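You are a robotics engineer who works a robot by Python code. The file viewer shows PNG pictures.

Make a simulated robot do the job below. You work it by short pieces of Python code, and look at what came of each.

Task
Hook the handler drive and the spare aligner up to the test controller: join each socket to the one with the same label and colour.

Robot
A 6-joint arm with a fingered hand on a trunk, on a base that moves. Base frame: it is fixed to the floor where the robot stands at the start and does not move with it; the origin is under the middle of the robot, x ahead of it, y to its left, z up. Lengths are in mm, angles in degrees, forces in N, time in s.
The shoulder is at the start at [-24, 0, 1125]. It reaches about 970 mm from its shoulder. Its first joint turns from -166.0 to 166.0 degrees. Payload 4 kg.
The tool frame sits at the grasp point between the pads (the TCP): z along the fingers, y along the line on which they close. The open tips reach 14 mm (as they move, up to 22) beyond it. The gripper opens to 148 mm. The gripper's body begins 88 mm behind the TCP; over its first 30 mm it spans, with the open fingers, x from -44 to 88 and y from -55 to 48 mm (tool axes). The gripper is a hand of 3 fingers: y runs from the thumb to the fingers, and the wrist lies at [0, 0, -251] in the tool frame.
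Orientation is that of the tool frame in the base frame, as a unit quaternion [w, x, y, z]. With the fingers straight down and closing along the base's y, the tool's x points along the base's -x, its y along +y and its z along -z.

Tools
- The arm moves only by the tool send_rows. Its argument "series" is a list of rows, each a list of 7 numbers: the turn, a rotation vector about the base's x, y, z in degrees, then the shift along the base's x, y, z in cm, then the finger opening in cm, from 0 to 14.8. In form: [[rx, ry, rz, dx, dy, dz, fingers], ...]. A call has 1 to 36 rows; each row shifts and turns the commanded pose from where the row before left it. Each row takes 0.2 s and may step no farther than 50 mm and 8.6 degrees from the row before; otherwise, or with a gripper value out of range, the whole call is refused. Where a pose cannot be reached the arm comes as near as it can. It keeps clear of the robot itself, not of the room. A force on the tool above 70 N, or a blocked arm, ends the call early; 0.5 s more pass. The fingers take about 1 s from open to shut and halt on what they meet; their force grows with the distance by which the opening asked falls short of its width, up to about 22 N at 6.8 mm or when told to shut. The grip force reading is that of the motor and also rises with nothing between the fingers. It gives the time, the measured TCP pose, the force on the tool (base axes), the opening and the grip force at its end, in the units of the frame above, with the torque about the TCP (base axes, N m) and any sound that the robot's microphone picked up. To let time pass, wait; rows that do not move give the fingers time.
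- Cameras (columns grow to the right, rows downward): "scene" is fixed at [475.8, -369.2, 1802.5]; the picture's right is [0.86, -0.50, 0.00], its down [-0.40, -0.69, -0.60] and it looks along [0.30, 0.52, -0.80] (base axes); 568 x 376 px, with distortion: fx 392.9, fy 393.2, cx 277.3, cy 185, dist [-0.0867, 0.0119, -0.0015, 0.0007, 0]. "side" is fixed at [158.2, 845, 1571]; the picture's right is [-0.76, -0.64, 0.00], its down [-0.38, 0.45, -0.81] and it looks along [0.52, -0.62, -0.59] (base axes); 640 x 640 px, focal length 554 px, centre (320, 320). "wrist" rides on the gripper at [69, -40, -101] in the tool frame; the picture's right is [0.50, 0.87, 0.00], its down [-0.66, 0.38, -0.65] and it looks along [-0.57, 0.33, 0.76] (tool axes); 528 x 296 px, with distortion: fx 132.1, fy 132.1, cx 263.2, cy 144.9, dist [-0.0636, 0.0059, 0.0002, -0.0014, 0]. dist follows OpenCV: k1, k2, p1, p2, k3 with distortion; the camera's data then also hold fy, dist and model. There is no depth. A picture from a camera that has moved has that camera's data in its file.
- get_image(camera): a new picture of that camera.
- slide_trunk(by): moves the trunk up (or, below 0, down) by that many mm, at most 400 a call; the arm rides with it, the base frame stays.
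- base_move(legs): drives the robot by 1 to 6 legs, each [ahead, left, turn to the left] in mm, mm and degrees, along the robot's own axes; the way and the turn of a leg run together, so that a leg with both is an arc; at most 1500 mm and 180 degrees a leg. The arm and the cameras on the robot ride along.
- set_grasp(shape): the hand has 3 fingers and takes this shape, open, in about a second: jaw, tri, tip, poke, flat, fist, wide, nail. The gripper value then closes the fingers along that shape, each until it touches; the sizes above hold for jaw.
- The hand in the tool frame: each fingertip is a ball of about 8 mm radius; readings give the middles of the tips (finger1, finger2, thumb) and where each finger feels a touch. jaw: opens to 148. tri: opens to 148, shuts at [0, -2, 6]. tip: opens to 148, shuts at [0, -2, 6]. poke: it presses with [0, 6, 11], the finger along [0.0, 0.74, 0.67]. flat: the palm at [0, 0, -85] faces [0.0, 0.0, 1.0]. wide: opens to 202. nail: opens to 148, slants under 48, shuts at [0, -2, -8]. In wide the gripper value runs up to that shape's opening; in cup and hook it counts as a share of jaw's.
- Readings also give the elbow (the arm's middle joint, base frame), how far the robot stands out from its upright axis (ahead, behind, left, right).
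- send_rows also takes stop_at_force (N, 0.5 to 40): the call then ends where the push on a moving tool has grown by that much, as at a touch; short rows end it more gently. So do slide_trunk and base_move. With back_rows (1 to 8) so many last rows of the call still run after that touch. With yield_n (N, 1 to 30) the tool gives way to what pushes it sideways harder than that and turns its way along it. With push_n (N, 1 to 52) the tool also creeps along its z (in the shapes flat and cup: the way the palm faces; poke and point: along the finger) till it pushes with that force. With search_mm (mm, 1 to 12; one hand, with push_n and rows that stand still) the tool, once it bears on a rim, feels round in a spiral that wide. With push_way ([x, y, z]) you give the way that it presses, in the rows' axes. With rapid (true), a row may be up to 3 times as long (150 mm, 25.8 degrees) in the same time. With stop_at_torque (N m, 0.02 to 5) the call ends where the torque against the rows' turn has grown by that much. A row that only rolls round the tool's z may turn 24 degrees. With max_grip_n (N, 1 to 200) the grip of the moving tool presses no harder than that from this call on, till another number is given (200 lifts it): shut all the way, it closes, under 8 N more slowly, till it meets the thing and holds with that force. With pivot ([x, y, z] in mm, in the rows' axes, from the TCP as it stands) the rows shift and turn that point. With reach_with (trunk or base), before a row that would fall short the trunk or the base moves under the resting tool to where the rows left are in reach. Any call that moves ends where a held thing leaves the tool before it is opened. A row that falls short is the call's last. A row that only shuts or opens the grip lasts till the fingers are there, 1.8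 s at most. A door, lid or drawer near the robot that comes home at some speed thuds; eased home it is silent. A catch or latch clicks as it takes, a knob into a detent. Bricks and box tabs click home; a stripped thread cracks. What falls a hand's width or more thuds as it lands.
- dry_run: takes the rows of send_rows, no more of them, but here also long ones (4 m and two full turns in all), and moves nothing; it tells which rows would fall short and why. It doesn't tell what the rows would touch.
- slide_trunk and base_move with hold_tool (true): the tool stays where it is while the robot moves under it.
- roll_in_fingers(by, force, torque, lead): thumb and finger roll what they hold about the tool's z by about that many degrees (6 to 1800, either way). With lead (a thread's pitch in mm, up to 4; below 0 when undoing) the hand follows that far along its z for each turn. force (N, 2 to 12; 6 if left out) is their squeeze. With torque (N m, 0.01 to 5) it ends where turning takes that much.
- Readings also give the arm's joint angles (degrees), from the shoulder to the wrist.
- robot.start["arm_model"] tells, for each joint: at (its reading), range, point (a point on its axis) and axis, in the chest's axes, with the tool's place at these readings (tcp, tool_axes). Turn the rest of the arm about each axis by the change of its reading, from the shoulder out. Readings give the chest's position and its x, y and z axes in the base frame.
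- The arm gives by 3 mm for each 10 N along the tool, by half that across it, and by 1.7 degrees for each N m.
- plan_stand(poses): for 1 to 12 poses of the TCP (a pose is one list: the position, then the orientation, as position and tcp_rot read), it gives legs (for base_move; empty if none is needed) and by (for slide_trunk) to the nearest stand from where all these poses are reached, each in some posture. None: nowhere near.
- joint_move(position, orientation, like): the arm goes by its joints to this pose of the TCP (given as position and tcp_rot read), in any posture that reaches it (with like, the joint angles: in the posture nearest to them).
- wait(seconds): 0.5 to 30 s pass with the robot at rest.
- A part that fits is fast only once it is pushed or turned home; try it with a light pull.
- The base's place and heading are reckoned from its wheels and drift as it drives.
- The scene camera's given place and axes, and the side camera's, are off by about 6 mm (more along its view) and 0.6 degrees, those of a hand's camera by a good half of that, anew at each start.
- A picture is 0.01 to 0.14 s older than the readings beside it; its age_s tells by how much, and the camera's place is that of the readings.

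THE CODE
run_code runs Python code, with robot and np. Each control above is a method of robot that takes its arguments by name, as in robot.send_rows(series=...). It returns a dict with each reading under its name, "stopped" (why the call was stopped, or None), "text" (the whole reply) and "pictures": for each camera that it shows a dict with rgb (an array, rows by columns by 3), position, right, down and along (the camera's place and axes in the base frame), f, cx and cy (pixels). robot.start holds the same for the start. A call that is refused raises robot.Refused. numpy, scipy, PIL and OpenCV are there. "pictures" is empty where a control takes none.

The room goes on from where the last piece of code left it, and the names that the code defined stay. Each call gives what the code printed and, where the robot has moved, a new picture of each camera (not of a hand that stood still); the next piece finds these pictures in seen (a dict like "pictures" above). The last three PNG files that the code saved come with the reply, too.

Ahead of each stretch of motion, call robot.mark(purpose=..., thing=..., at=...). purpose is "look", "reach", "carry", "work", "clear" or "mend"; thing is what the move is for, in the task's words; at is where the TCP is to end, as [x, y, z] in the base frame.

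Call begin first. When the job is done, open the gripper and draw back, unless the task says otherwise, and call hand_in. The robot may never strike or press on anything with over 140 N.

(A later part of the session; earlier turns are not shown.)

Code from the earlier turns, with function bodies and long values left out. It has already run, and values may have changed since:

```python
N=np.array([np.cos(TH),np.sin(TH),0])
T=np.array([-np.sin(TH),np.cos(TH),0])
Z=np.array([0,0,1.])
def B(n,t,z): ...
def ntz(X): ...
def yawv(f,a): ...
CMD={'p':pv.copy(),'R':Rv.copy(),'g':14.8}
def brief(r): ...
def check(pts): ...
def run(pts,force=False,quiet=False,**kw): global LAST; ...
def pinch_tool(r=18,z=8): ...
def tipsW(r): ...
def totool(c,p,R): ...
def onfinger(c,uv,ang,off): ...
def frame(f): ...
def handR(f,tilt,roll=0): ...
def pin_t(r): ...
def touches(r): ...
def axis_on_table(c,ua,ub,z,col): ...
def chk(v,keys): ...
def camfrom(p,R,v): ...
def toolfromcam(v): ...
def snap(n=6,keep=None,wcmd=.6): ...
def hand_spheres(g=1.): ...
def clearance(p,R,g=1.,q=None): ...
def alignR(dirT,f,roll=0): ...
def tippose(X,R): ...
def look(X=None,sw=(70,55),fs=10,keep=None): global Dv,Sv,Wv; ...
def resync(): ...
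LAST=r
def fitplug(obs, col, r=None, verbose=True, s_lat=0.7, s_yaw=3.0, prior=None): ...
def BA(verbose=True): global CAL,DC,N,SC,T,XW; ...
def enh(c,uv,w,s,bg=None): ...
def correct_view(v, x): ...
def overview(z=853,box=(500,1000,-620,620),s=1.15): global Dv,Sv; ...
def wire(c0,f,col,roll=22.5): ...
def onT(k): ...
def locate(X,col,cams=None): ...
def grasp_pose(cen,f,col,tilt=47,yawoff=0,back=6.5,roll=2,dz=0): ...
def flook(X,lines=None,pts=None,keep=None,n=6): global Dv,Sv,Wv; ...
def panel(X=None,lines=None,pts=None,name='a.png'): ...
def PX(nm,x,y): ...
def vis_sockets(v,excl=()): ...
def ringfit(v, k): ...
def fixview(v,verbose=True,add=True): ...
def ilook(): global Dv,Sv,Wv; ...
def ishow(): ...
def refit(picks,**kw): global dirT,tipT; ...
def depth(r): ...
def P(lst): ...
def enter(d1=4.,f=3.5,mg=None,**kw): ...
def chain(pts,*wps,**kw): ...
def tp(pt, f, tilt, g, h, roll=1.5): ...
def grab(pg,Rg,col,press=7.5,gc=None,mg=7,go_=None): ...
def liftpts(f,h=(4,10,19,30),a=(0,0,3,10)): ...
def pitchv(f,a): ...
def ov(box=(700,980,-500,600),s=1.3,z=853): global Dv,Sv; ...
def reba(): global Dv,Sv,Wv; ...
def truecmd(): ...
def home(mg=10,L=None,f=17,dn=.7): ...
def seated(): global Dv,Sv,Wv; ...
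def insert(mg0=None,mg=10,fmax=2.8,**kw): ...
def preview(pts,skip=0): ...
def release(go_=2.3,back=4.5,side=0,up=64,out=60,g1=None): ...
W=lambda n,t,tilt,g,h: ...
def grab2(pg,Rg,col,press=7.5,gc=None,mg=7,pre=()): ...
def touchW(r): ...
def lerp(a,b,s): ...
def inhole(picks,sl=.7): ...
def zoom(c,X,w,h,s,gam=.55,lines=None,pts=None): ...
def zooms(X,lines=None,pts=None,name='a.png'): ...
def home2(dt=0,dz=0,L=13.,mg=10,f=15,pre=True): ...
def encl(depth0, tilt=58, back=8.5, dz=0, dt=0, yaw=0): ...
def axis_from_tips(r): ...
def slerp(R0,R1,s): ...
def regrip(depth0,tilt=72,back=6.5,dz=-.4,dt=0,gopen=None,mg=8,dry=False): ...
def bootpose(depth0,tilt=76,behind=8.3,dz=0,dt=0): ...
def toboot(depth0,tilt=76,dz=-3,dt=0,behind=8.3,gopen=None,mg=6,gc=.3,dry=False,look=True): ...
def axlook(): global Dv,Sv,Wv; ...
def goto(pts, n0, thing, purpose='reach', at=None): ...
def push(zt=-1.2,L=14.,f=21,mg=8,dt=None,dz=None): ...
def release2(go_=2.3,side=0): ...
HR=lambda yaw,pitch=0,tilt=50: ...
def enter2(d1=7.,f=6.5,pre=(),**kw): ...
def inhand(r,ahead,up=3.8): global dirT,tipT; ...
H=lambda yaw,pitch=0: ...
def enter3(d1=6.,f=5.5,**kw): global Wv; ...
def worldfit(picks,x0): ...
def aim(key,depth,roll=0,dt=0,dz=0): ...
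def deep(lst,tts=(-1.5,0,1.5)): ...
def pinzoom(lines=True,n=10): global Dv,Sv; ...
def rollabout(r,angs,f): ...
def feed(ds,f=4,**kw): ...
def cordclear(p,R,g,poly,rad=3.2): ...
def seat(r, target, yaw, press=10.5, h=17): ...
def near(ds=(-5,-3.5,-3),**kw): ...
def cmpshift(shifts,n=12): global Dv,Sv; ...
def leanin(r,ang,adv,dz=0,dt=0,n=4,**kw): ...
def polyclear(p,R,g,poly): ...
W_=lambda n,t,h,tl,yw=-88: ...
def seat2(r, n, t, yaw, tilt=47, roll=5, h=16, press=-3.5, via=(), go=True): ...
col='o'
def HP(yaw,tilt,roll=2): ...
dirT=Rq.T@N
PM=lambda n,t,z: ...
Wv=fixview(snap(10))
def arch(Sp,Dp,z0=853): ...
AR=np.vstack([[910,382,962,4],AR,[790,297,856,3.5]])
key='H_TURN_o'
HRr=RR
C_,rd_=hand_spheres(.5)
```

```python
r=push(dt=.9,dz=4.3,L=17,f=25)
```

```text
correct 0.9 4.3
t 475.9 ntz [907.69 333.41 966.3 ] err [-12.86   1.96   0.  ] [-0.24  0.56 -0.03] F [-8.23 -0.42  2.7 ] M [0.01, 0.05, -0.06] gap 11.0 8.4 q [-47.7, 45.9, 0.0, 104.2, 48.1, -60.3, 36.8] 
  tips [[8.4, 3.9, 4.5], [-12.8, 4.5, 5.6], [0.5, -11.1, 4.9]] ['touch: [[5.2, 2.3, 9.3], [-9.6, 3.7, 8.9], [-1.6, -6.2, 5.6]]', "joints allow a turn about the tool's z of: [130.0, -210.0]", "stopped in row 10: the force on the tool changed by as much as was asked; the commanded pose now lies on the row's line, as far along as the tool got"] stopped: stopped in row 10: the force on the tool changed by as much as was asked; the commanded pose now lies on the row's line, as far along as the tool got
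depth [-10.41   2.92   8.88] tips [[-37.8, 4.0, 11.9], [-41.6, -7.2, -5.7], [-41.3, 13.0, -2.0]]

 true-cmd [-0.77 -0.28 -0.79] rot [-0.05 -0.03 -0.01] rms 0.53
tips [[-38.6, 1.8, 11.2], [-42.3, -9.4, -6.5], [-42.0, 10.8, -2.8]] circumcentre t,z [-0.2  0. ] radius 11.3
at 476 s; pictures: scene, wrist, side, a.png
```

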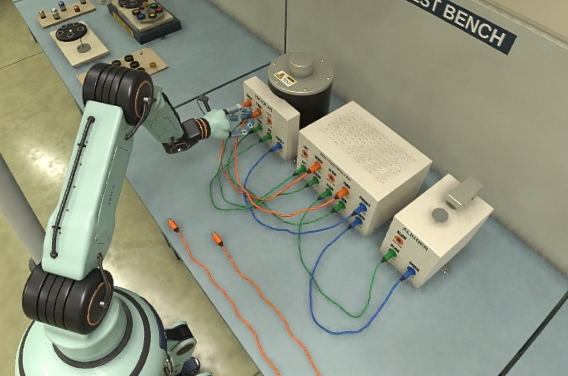

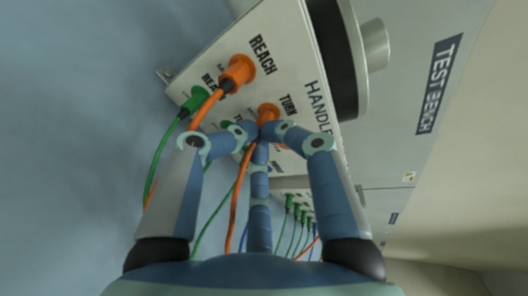

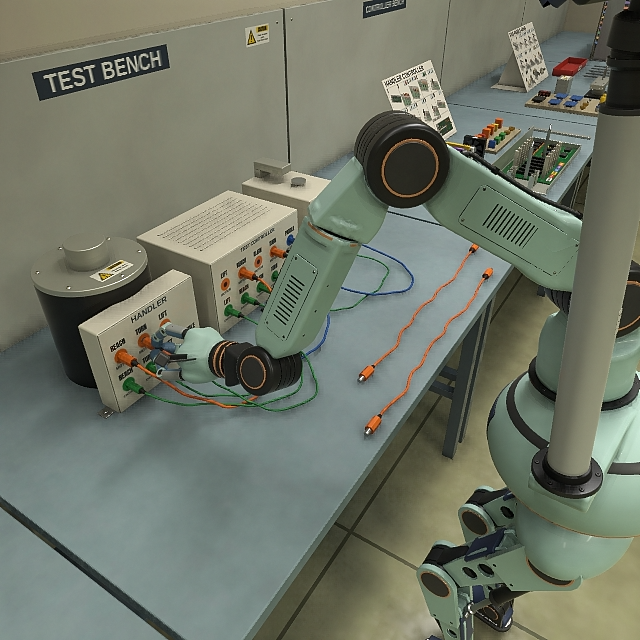

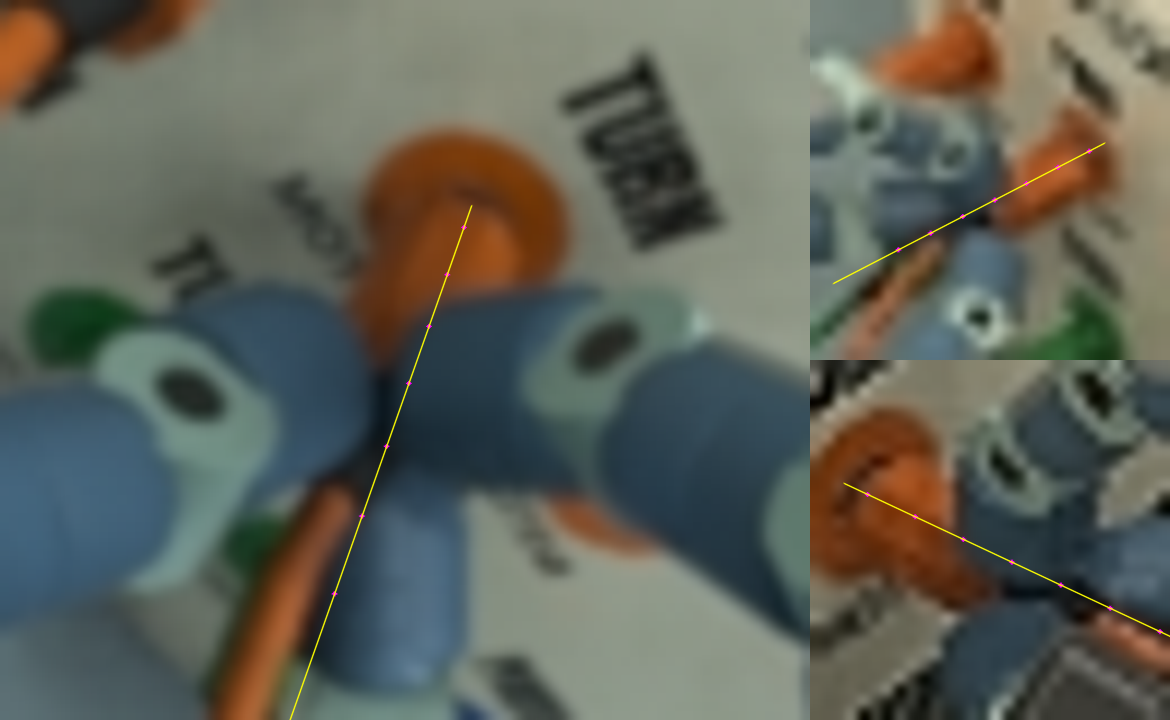

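```python
deep([('W',52.7,337,483,.3),('S',52.7,941,244,.4),('D',52.7,1103,626,.4)])
r=push(dt=.3,dz=2.8,L=11,f=18)
```

```text
rear t -1.5 depth 9.2 rear z -6.2 [-0.1  2.2  3.4 -0.2 -2.5 -1.1]
rear t 0 depth 7.7 rear z -4.7 [-0.4  1.7  1.5 -1.2 -2.8 -0.8]
rear t 1.5 depth 6.1 rear z -3.2 [-0.6  1.3 -0.5 -2.3 -3.1 -0.5]
correct 0.3 2.8
t 477.6 ntz [912.   331.72 970.2 ] err [-6.68 -0.02  1.1 ] [-0.31  0.2  -0.35] F [-20.21  -3.27   2.4 ] M [-0.01, 0.1, -0.11] gap 11.1 8.1 q [-47.3, 46.0, 0.0, 103.2, 48.2, -59.9, 36.1] 
  tips [[6.3, 4.3, 3.2], [-12.4, 4.2, 5.1], [0.5, -11.1, 4.9]] ['touch: [[5.2, 2.7, 8.7], [-11.0, 4.2, 11.4], [-1.8, -5.9, 7.9]]', "joints allow a turn about the tool's z of: [130.0, -200.0]", 'heard: snap'] stopped: None
depth [-6.13  1.06 12.98] tips [[-35.2, 0.9, 14.6], [-37.7, -8.4, -1.5], [-36.9, 11.3, 1.9]]

 true-cmd [-2.33 -0.03 -0.01] rot [0. 0. 0.] rms None
tips [[-30.9, 0.9, 13.5], [-33.3, -8.4, -2.6], [-32.5, 11.3, 0.8]] circumcentre t,z [0.8 2.8] radius 10.7
SNAP 16
at 478 s; pictures: scene, wrist, side, a.png
```

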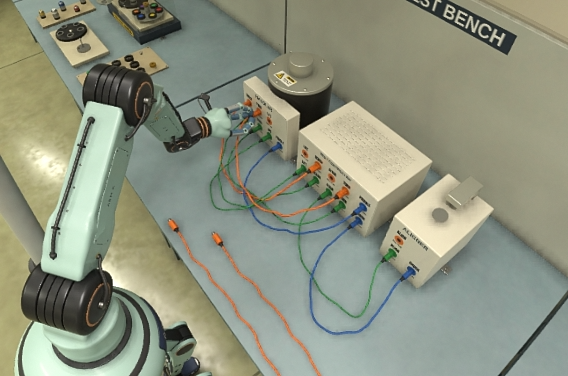

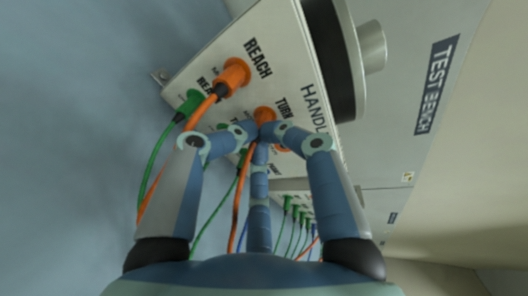

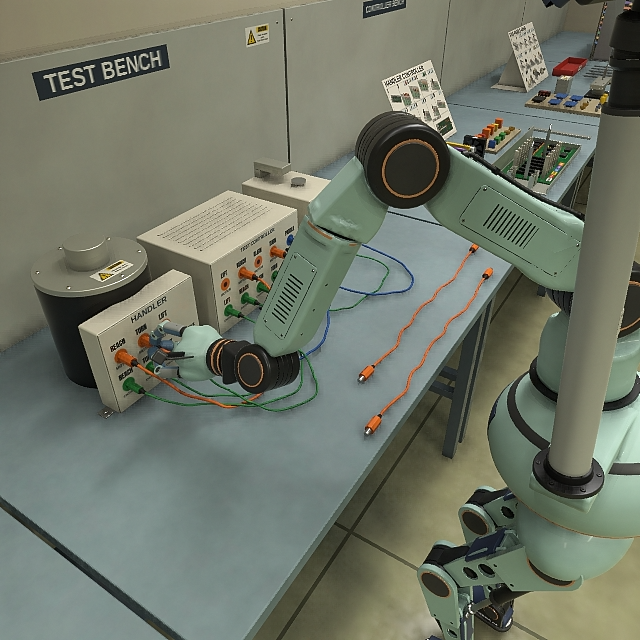

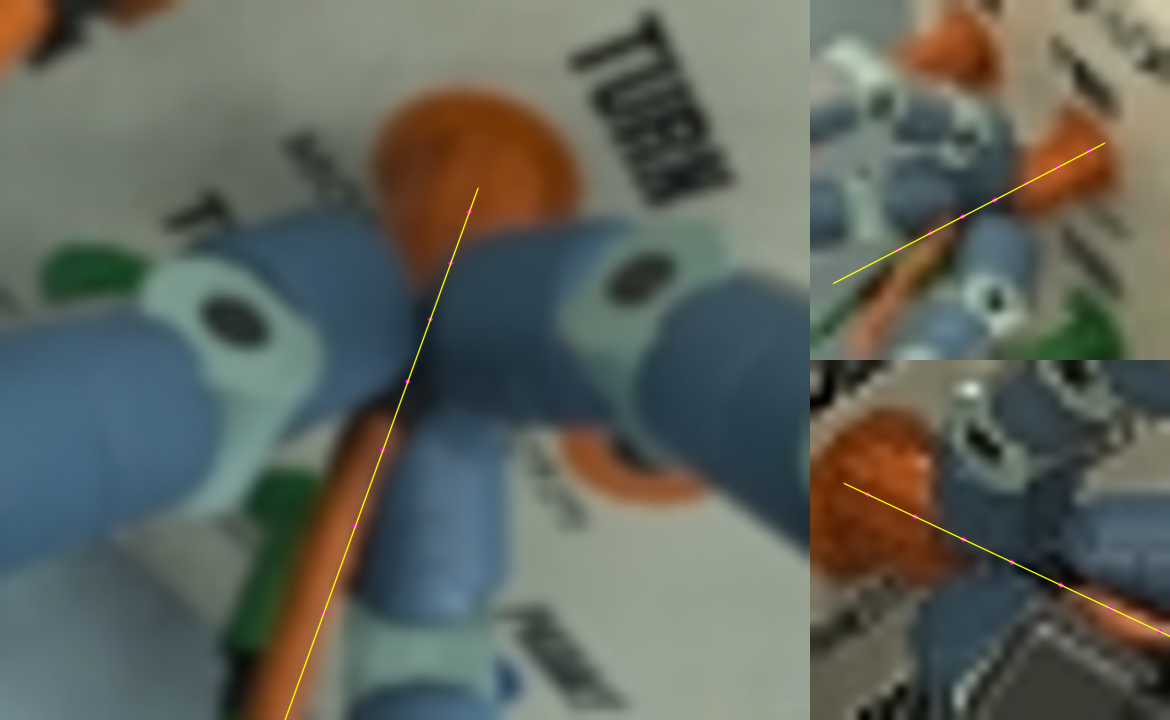

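```python
ov((500,980,-620,320),s=1.25)
cen=locate(B(628,86,857),'o'); fp=yawv(N,90); panel(cen,lines=wire(cen,fp,'o'),name='b.png')
```

```text
[628.65  88.37 858.  ] [628.96  83.97 858.  ]
at 478 s; pictures: c.png, b.png
```

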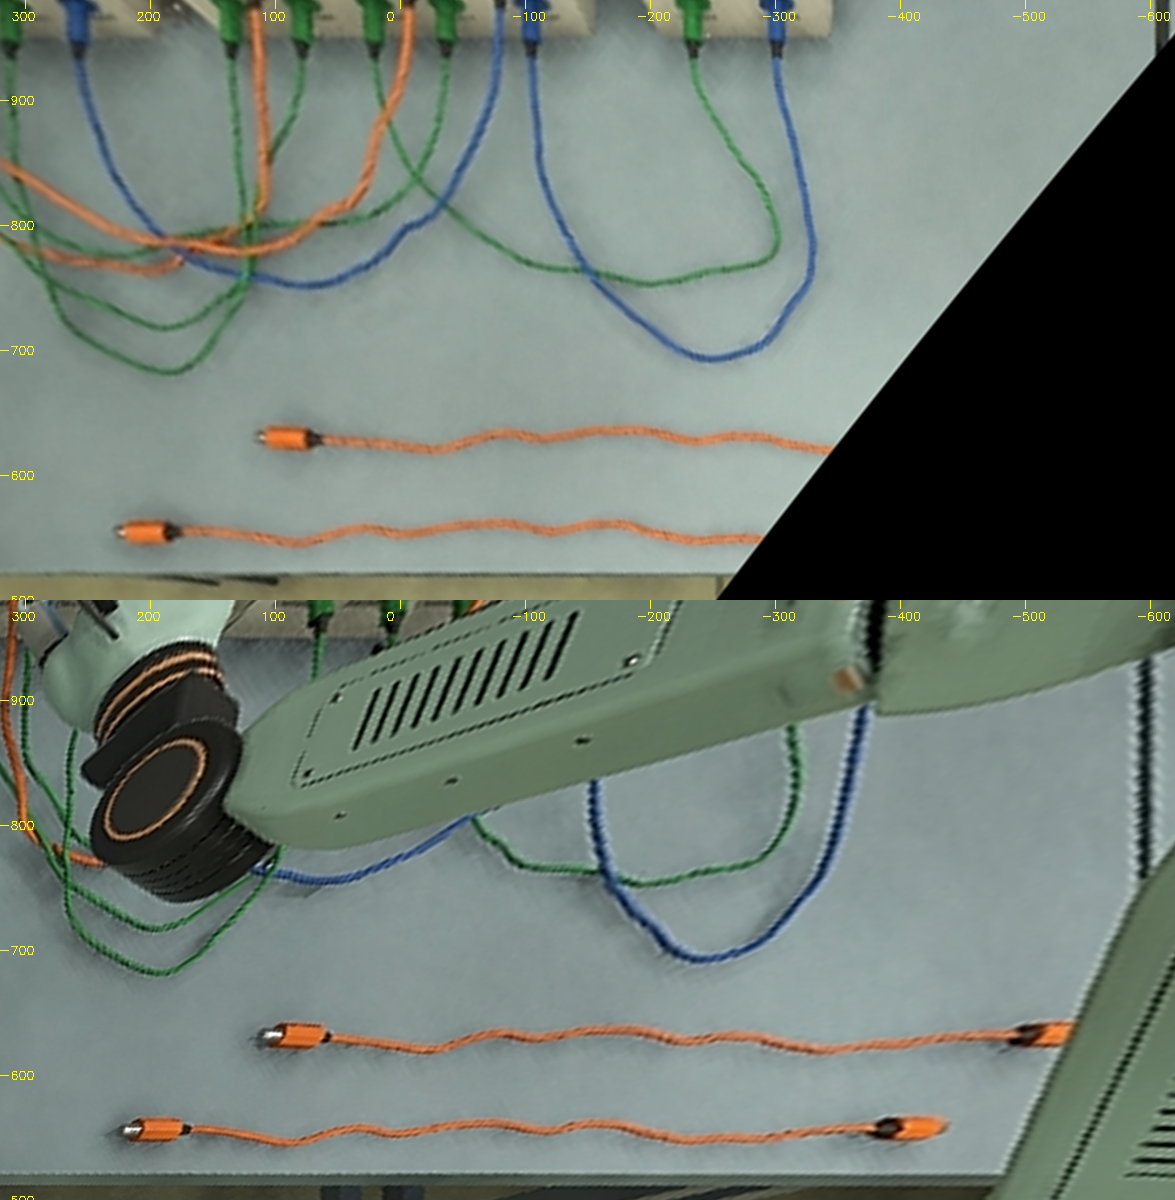

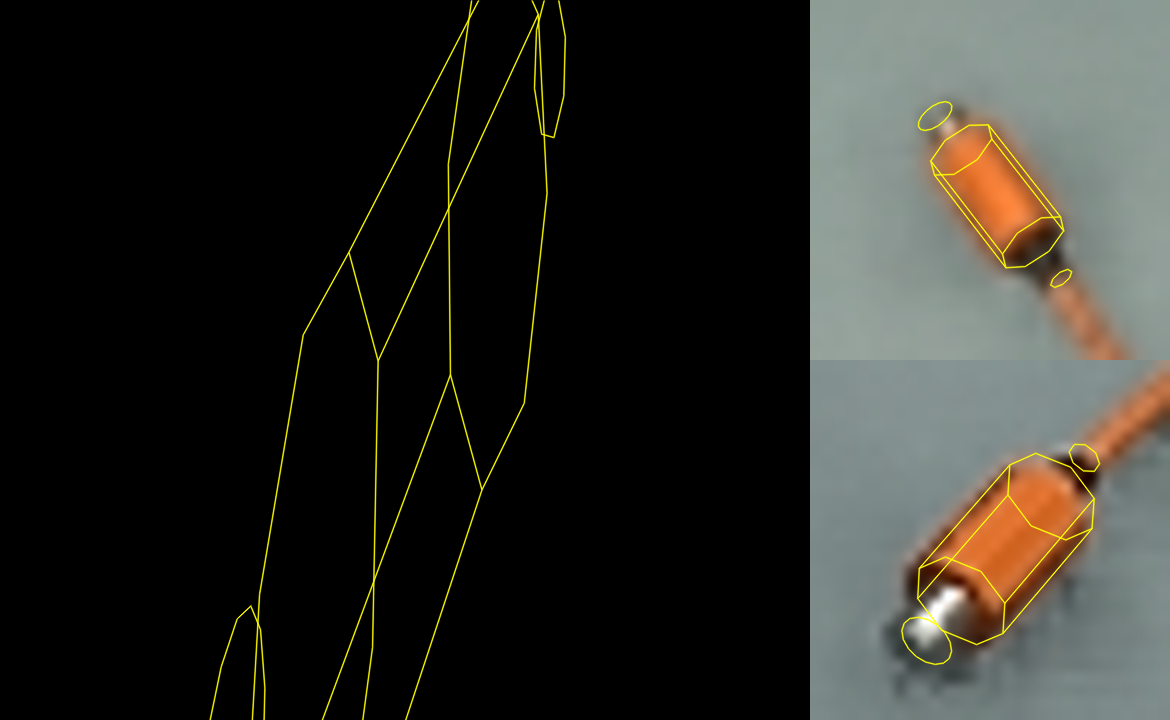

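```python
fp=yawv(N,88.5); pg,Rg=grasp_pose(cen,fp,'o',tilt=46,back=6,roll=4.5)
pts=release2(2.3); n0=len(pts)
pts=chain(pts,(B(845,300,1030),HR(14,0,66),2.6),(B(750,190,1005),HR(52,0,56),2.6),(B(660,100,945),HR(80,0,49),2.6),(pg+Z*40-fp*4,Rg,2.6),(pg+Z*19,Rg,2.6),step=42,astep=7.5); preview(pts)
ok,Q,dq=check(pts); print(Q.round(0))
```

```text
rows 22 ok True dq 16 qmin [ -50.   15.  104. -119.  -61.   34.] qmax [ 10.  46. 138.  51. -41.  83.] box (20.4, 'H', 5) end ((248.3, 'C', 4), (17.7, 9)) table (17.7, 9)
[[ -47.   46.  104.   47.  -60.   37.]
 [ -47.   46.  104.   47.  -60.   37.]
 [ -48.   45.  105.   48.  -61.   37.]
 [ -48.   43.  106.   49.  -60.   36.]
 [ -50.   39.  109.   51.  -60.   34.]
 [ -49.   37.  111.   49.  -58.   35.]
 [ -47.   32.  117.   42.  -53.   38.]
 [ -44.   27.  122.   34.  -48.   41.]
 [ -40.   23.  127.   22.  -44.   46.]
 [ -36.   21.  132.    8.  -42.   52.]
 [ -30.   19.  135.   -7.  -41.   59.]
 [ -25.   17.  137.  -24.  -41.   66.]
 [ -19.   16.  138.  -40.  -41.   73.]
 [ -13.   15.  138.  -56.  -43.   79.]
 [  -8.   16.  138.  -69.  -45.   82.]
 [  -3.   17.  137.  -80.  -48.   83.]
 [   1.   19.  137.  -90.  -50.   83.]
 [   5.   20.  136.  -99.  -52.   82.]
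 [   8.   23.  134. -108.  -53.   81.]
 [  10.   25.  133. -116.  -53.   81.]
 [  10.   29.  132. -119.  -52.   80.]
 [  10.   31.  131. -118.  -52.   78.]]
at 478 s; pictures: none, as the robot has not moved
```

```python
run(pts[:n0+1],quiet=True); r=goto(pts[n0+1:],0,'orange lead for ALIGN',at=pg)
flook(cen,lines=wire(cen,fp,col))
```

```text
t 482.9 ntz [632.98  81.32 890.9 ] err [ 3.51 -0.17  0.92] [ 0.1   0.09 -0.03] F [-0.24 -0.27 -0.4 ] M [0.03, 0.02, 0.01] gap 26.2 0.0 q [9.8, 30.8, 0.0, 131.3, -117.6, -51.8, 78.3] 
  tips [[18.0, 11.4, 5.8], [-18.4, 10.2, 6.4], [-0.5, -20.6, 5.3]] ["joints allow a turn about the tool's z of: [90.0, -250.0]"] stopped: None
at 483 s; pictures: scene, wrist, side, a.png
```

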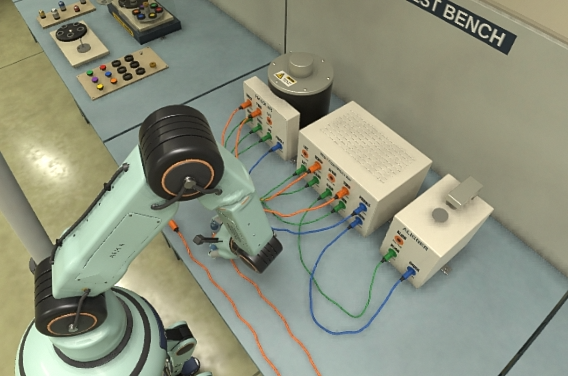

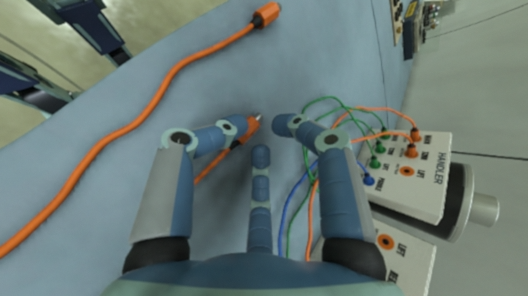

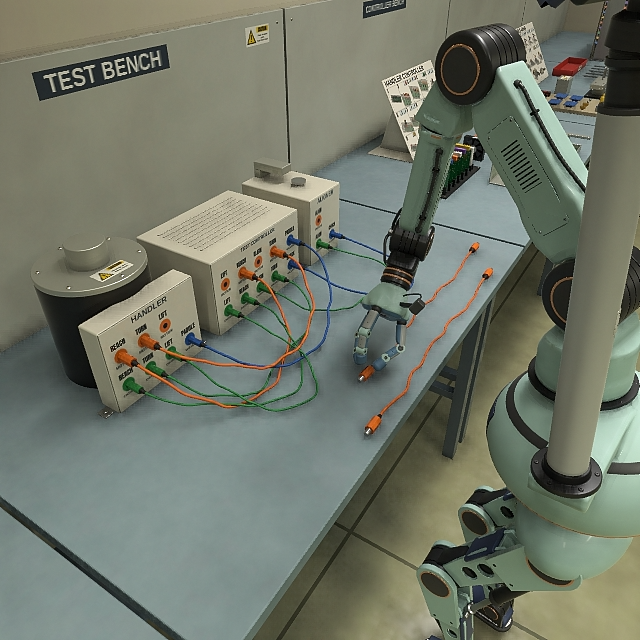

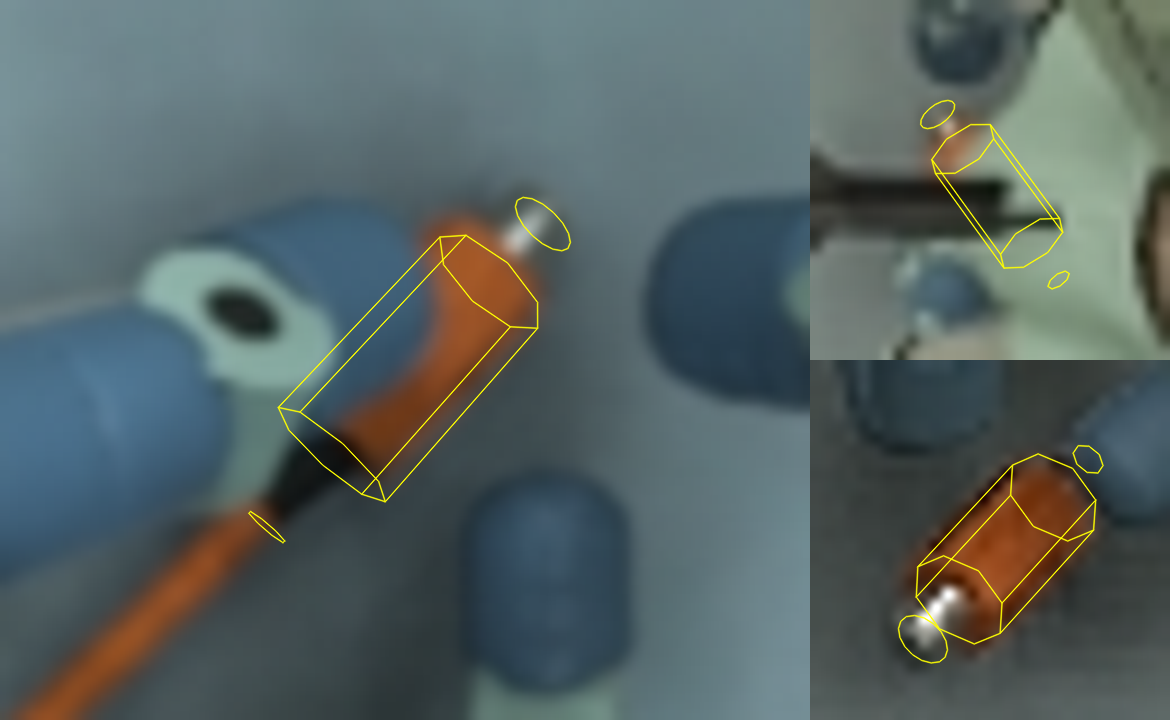

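```python
cen=cen-N*1.4+T*1.2
pg,Rg=grasp_pose(cen,fp,'o',tilt=46,back=6,roll=4.5)
r=grab(pg,Rg,col,press=9); X_=ntz(tipsW(r)); print('top-pinch',X_[0,2]-X_[1:,2].mean()); flook(cen,lines=wire(cen,fp,col))
```

```text
t 484.9 ntz [629.54  84.3  868.4 ] err [1.47 1.61 6.42] [ 0.56  0.25 -0.05] F [-3.96 -0.18 16.1 ] M [0.09, 0.18, -0.01] gap 19.3 7.1 q [9.7, 34.8, 0.0, 130.5, -115.3, -50.7, 74.9] 
  tips [[11.8, 7.2, 4.8], [-11.9, 10.5, 4.9], [0.4, -15.2, 5.2]] ['touch: [[7.9, 9.5, 12.5], [-10.5, 5.1, 5.2], [-3.4, -13.9, 10.5]]', "joints allow a turn about the tool's z of: [90.0, -240.0]"] stopped: None
tips [630.76  97.26 875.09 643.95  84.01 860.15 615.47  83.46 860.68] pinch dist 28.5
top-pinch 14.673711661466314
at 485 s; pictures: scene, wrist, side, a.png
```

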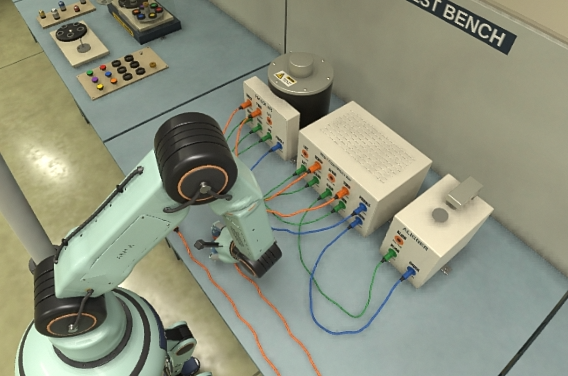

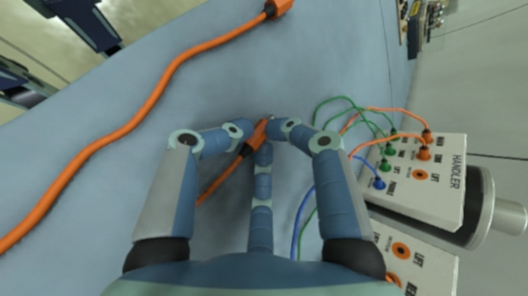

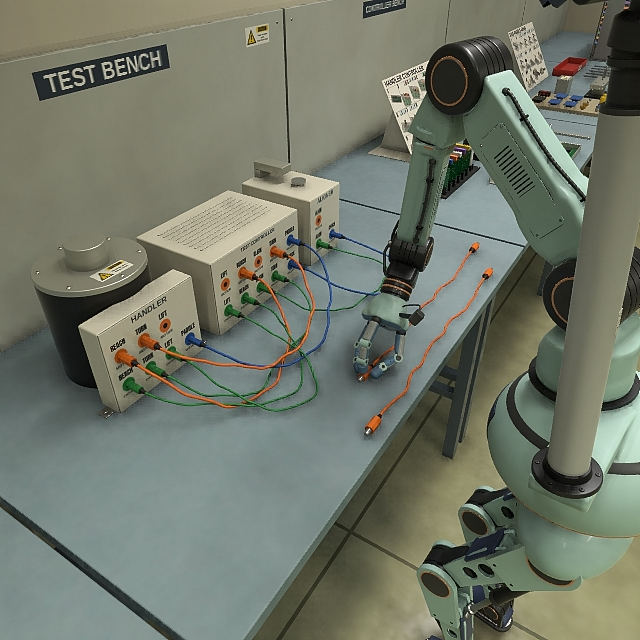

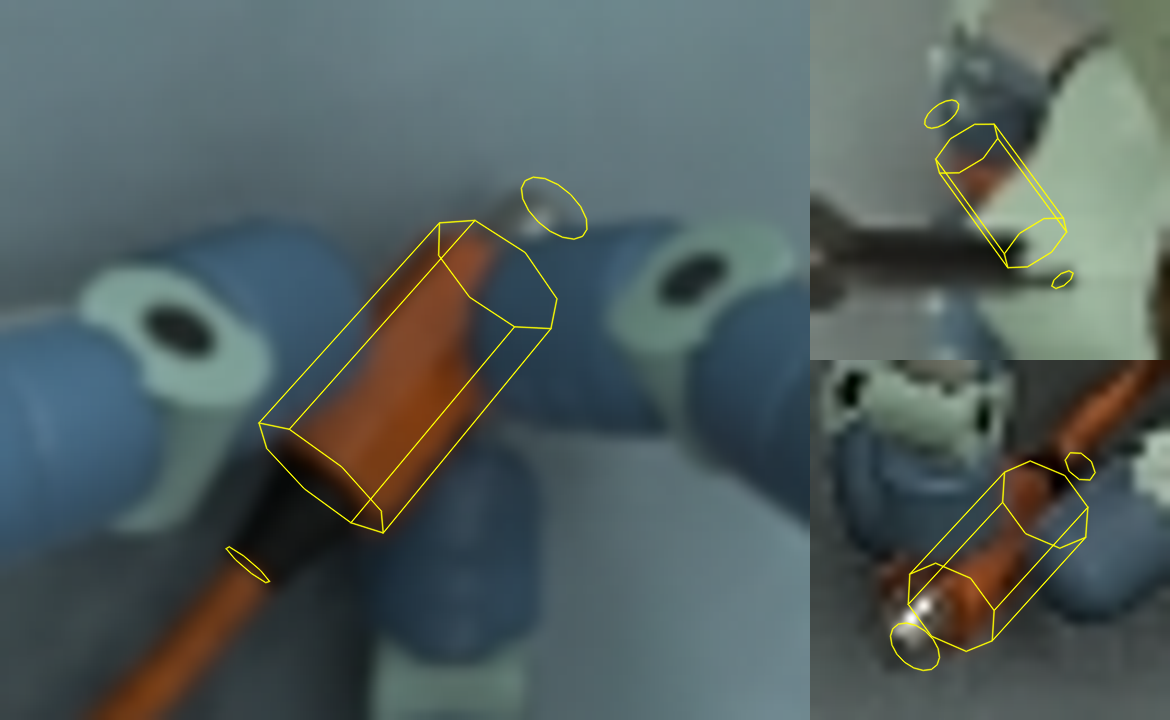

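```python
key='C_ALIGN_o'; inhand(r,32.5,up=2.3); g=CMD['g']
Rt=alignR(dirT,N); pt=tippose(XW[key]-N*13,Rt)
pts=liftpts(fp,h=(6,14,25),a=(0,0,0))
pts=chain(pts,(B(650,85,935),HRr(78,47),g),(B(735,62,990),HRr(50,48),g),(B(825,22,1005),HRr(20,47),g),(pt-N*18+Z*10,Rt,g),(pt,Rt,g),step=27,astep=6.5)
preview(pts); ok,Q,dq=check(pts); print(Q.round(0))
```

```text
rows 22 ok True dq 18 qmin [  -6.   13.  119. -117.  -52.   59.] qmax [ 11.  34. 136.  -0. -16.  99.] box (19.0, 'C', 6) end ((19.0, 'C', 6), (103.7, 9)) table (-1.5, 9)
[[  10.   34.  131. -115.  -50.   74.]
 [  10.   33.  132. -116.  -50.   76.]
 [  10.   31.  132. -117.  -51.   77.]
 [  10.   30.  133. -116.  -51.   78.]
 [  10.   27.  134. -113.  -52.   79.]
 [  11.   23.  135. -110.  -52.   82.]
 [  11.   21.  136. -107.  -51.   84.]
 [  11.   19.  136. -103.  -51.   87.]
 [  11.   17.  136.  -99.  -49.   89.]
 [  10.   16.  136.  -95.  -48.   92.]
 [   9.   14.  136.  -91.  -45.   95.]
 [   8.   13.  136.  -87.  -43.   97.]
 [   7.   13.  135.  -82.  -40.   98.]
 [   6.   13.  134.  -76.  -36.   99.]
 [   4.   13.  133.  -70.  -33.   99.]
 [   3.   13.  132.  -64.  -29.   99.]
 [   1.   14.  130.  -55.  -25.   96.]
 [  -1.   16.  129.  -42.  -22.   89.]
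 [  -4.   18.  126.  -26.  -19.   78.]
 [  -6.   20.  123.   -9.  -17.   65.]
 [  -6.   23.  120.   -1.  -16.   59.]
 [  -6.   24.  119.   -0.  -16.   59.]]
at 485 s; pictures: none, as the robot has not moved
```

```python
r=goto(pts,0,'orange plug to controller ALIGN','carry'); X_=ntz(tipsW(r)); print('top-pinch',X_[0,2]-X_[1:,2].mean()); ilook()
```

```text
t 490.0 ntz [911.99   3.68 972.1 ] err [ 4.52  2.67 -0.18] [-0.01 -0.09  0.1 ] F [ 0.05 -0.41  0.6 ] M [-0.02, 0.0, -0.01] gap 18.1 3.1 q [-6.6, 24.0, 0.0, 118.0, 0.2, -15.6, 58.6] 
  tips [[10.9, 7.1, 4.3], [-11.9, 10.5, 4.9], [0.6, -16.5, 5.4]] ['touch: [-, [-10.2, 4.7, 4.9], [-2.5, -9.9, 4.5]]', "joints allow a turn about the tool's z of: [110.0, -230.0]"] stopped: None
top-pinch 14.552935959251386
C_ALIGN_o [-3.36 -2.33] 14.2 28; 
 true-cmd [ 3.3   1.7  -0.13] rot [ 0.05  0.01 -0.  ] rms 0.51
tip-socket [-9.69  1.77 -0.1 ] dir [1. 0. 0.]
at 490 s; pictures: scene, wrist, side, a.png, b.png
```

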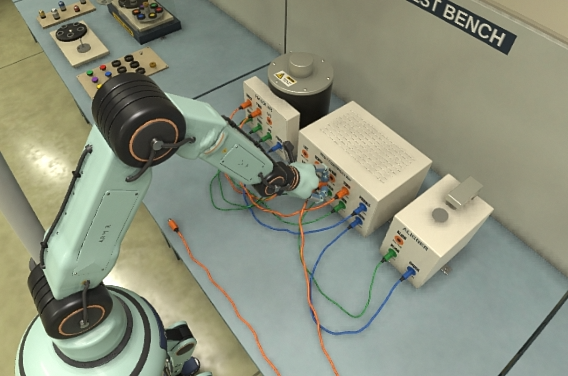

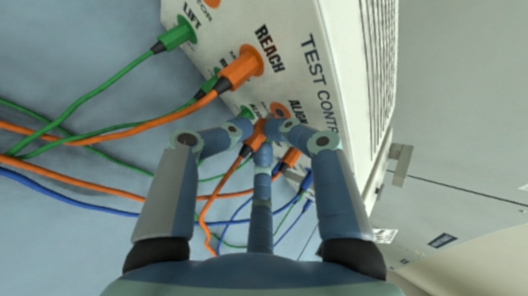

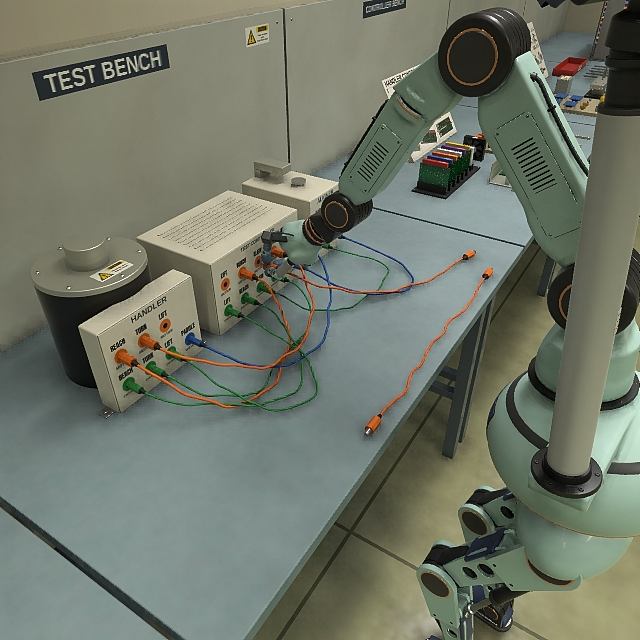

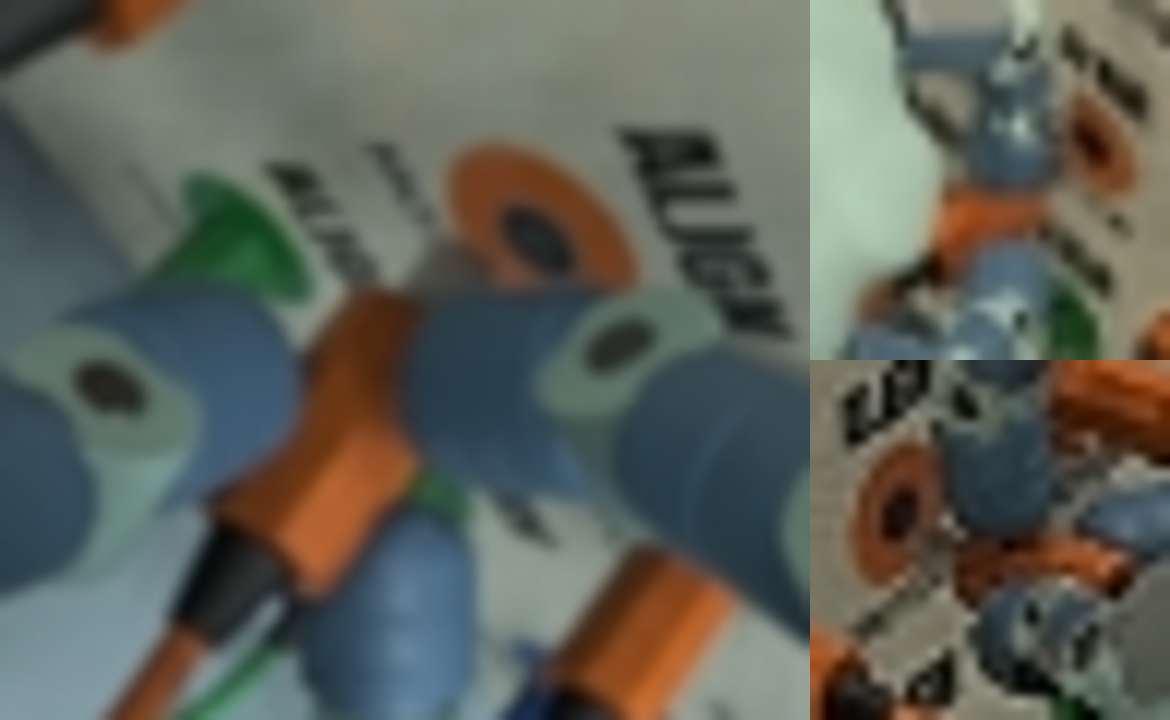

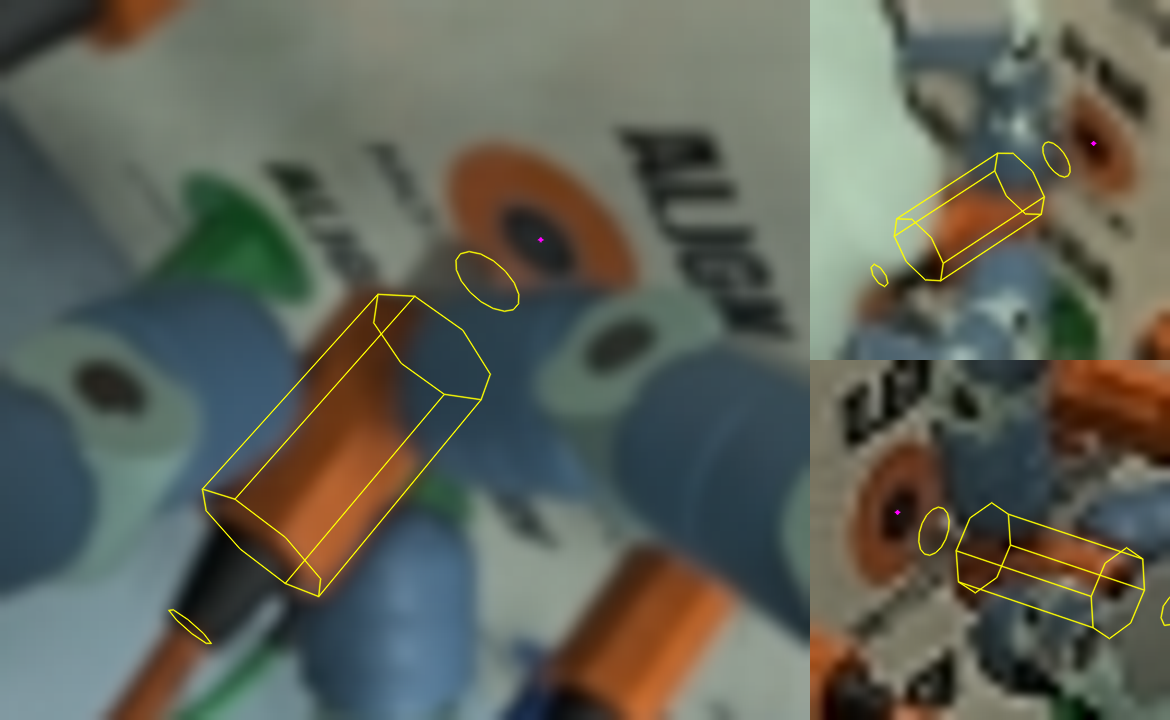

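```python
refit(P([('W',52.7,190,634,.3),('W',41.2,256,550,.4),('W',0,458,268,.3),('D',0,931,551,.5),('S',52.7,886,292,.7)])); ishow()
```

```text
tip [11.51  4.94 31.4 ] tilt 48.0 yaw -4.1 pinch behind tip 32.1 lat -0.6 up 3.6 res [ 0.1  0.6 -0.5 -0.7  0.1 -0.  -0.4 -0.1 -0.6 -1.2 -0.9  0.9 -0.4] 
 world tip [942.01   4.25 959.32] dir [ 1.    0.07 -0.03]
tip-socket [-10.32   4.26  -2.74]
tip-socket [-10.32   4.26  -2.74] dir [ 1.    0.07 -0.03]
at 490 s; pictures: a.png, b.png
```

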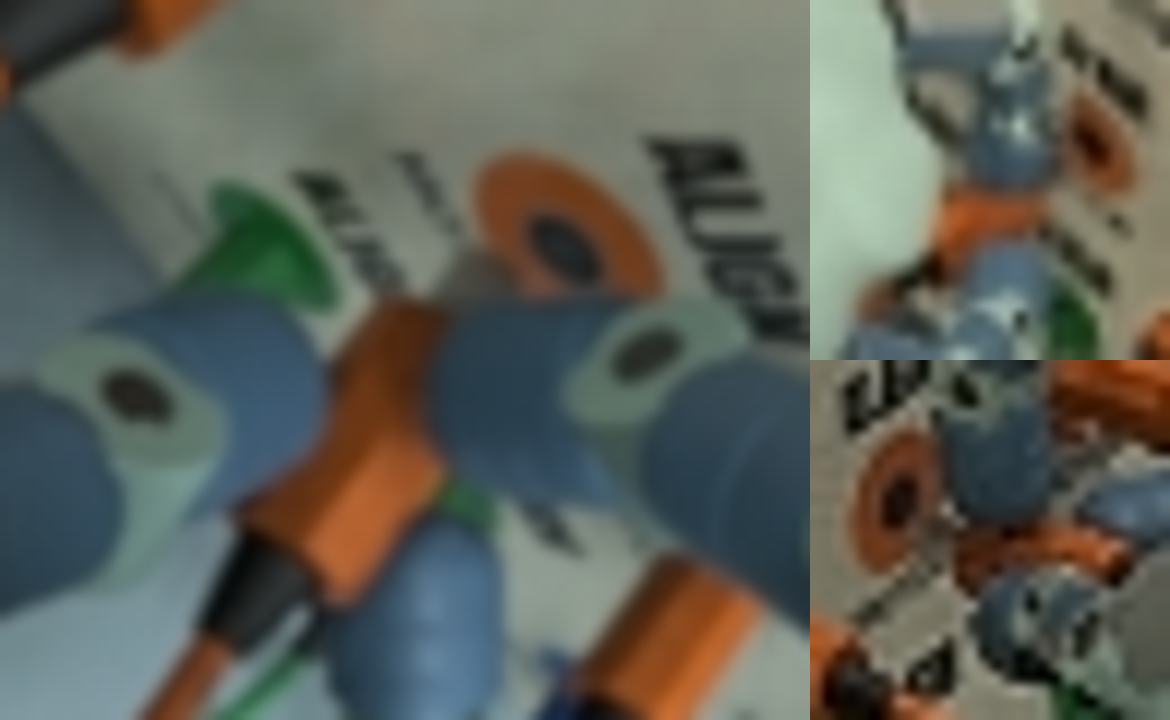

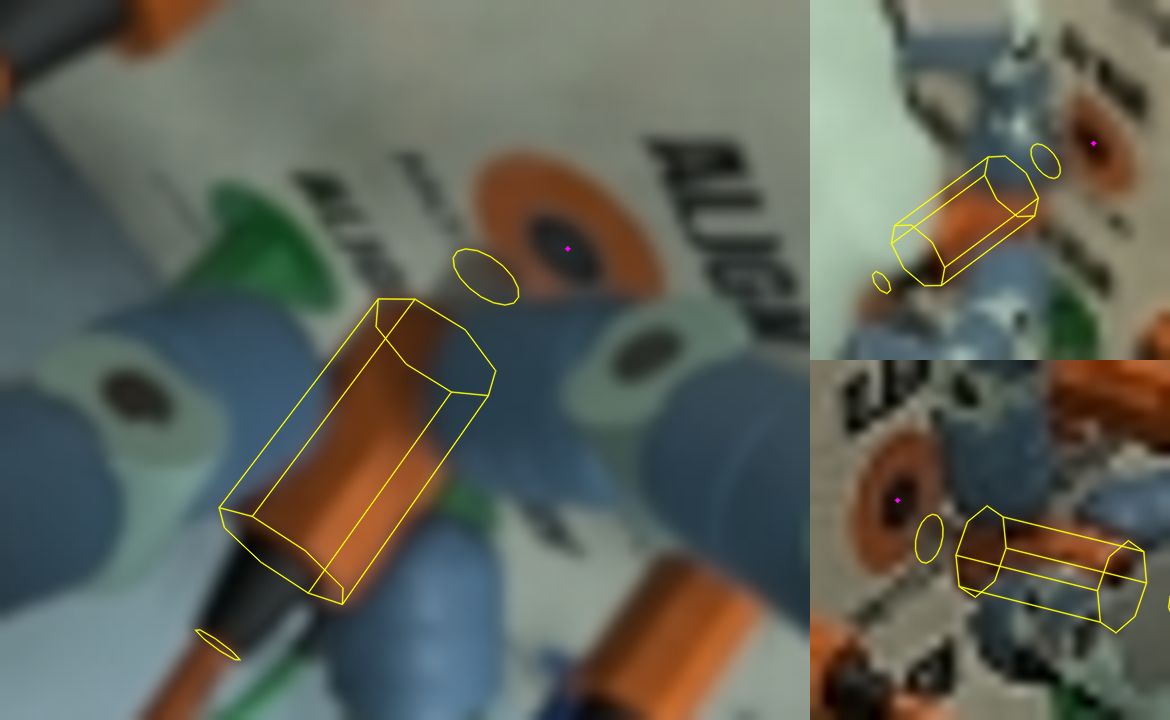

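```python
r=near((-7.5,-4),dz=0,dt=.4)
```

```text
t 491.2 ntz [916.75   0.73 973.  ] err [ 0.09 -0.48 -0.84] [-0.09  0.05  0.02] F [-0.83 -0.19  0.5 ] M [0.0, -0.03, 0.01] gap 18.7 3.0 q [-8.2, 24.5, 0.0, 118.0, 14.4, -18.5, 48.8] 
  tips [[12.1, 6.3, 4.4], [-11.0, 10.0, 5.8], [0.6, -16.5, 5.4]] ['touch: [-, [-10.5, 5.1, 4.8], [-2.8, -10.3, 4.8]]', "joints allow a turn about the tool's z of: [120.0, -220.0]"] stopped: None
C_ALIGN_o [0.08 0.32] 14.0 26; 
 true-cmd [ 0.54 -0.4   0.13] rot [-0.   -0.01 -0.  ] rms 0.06
tip-socket [-3.45 -0.02  0.16] dir [ 1. -0.  0.]
at 491 s; pictures: scene, wrist, side, b.png, a.png
```

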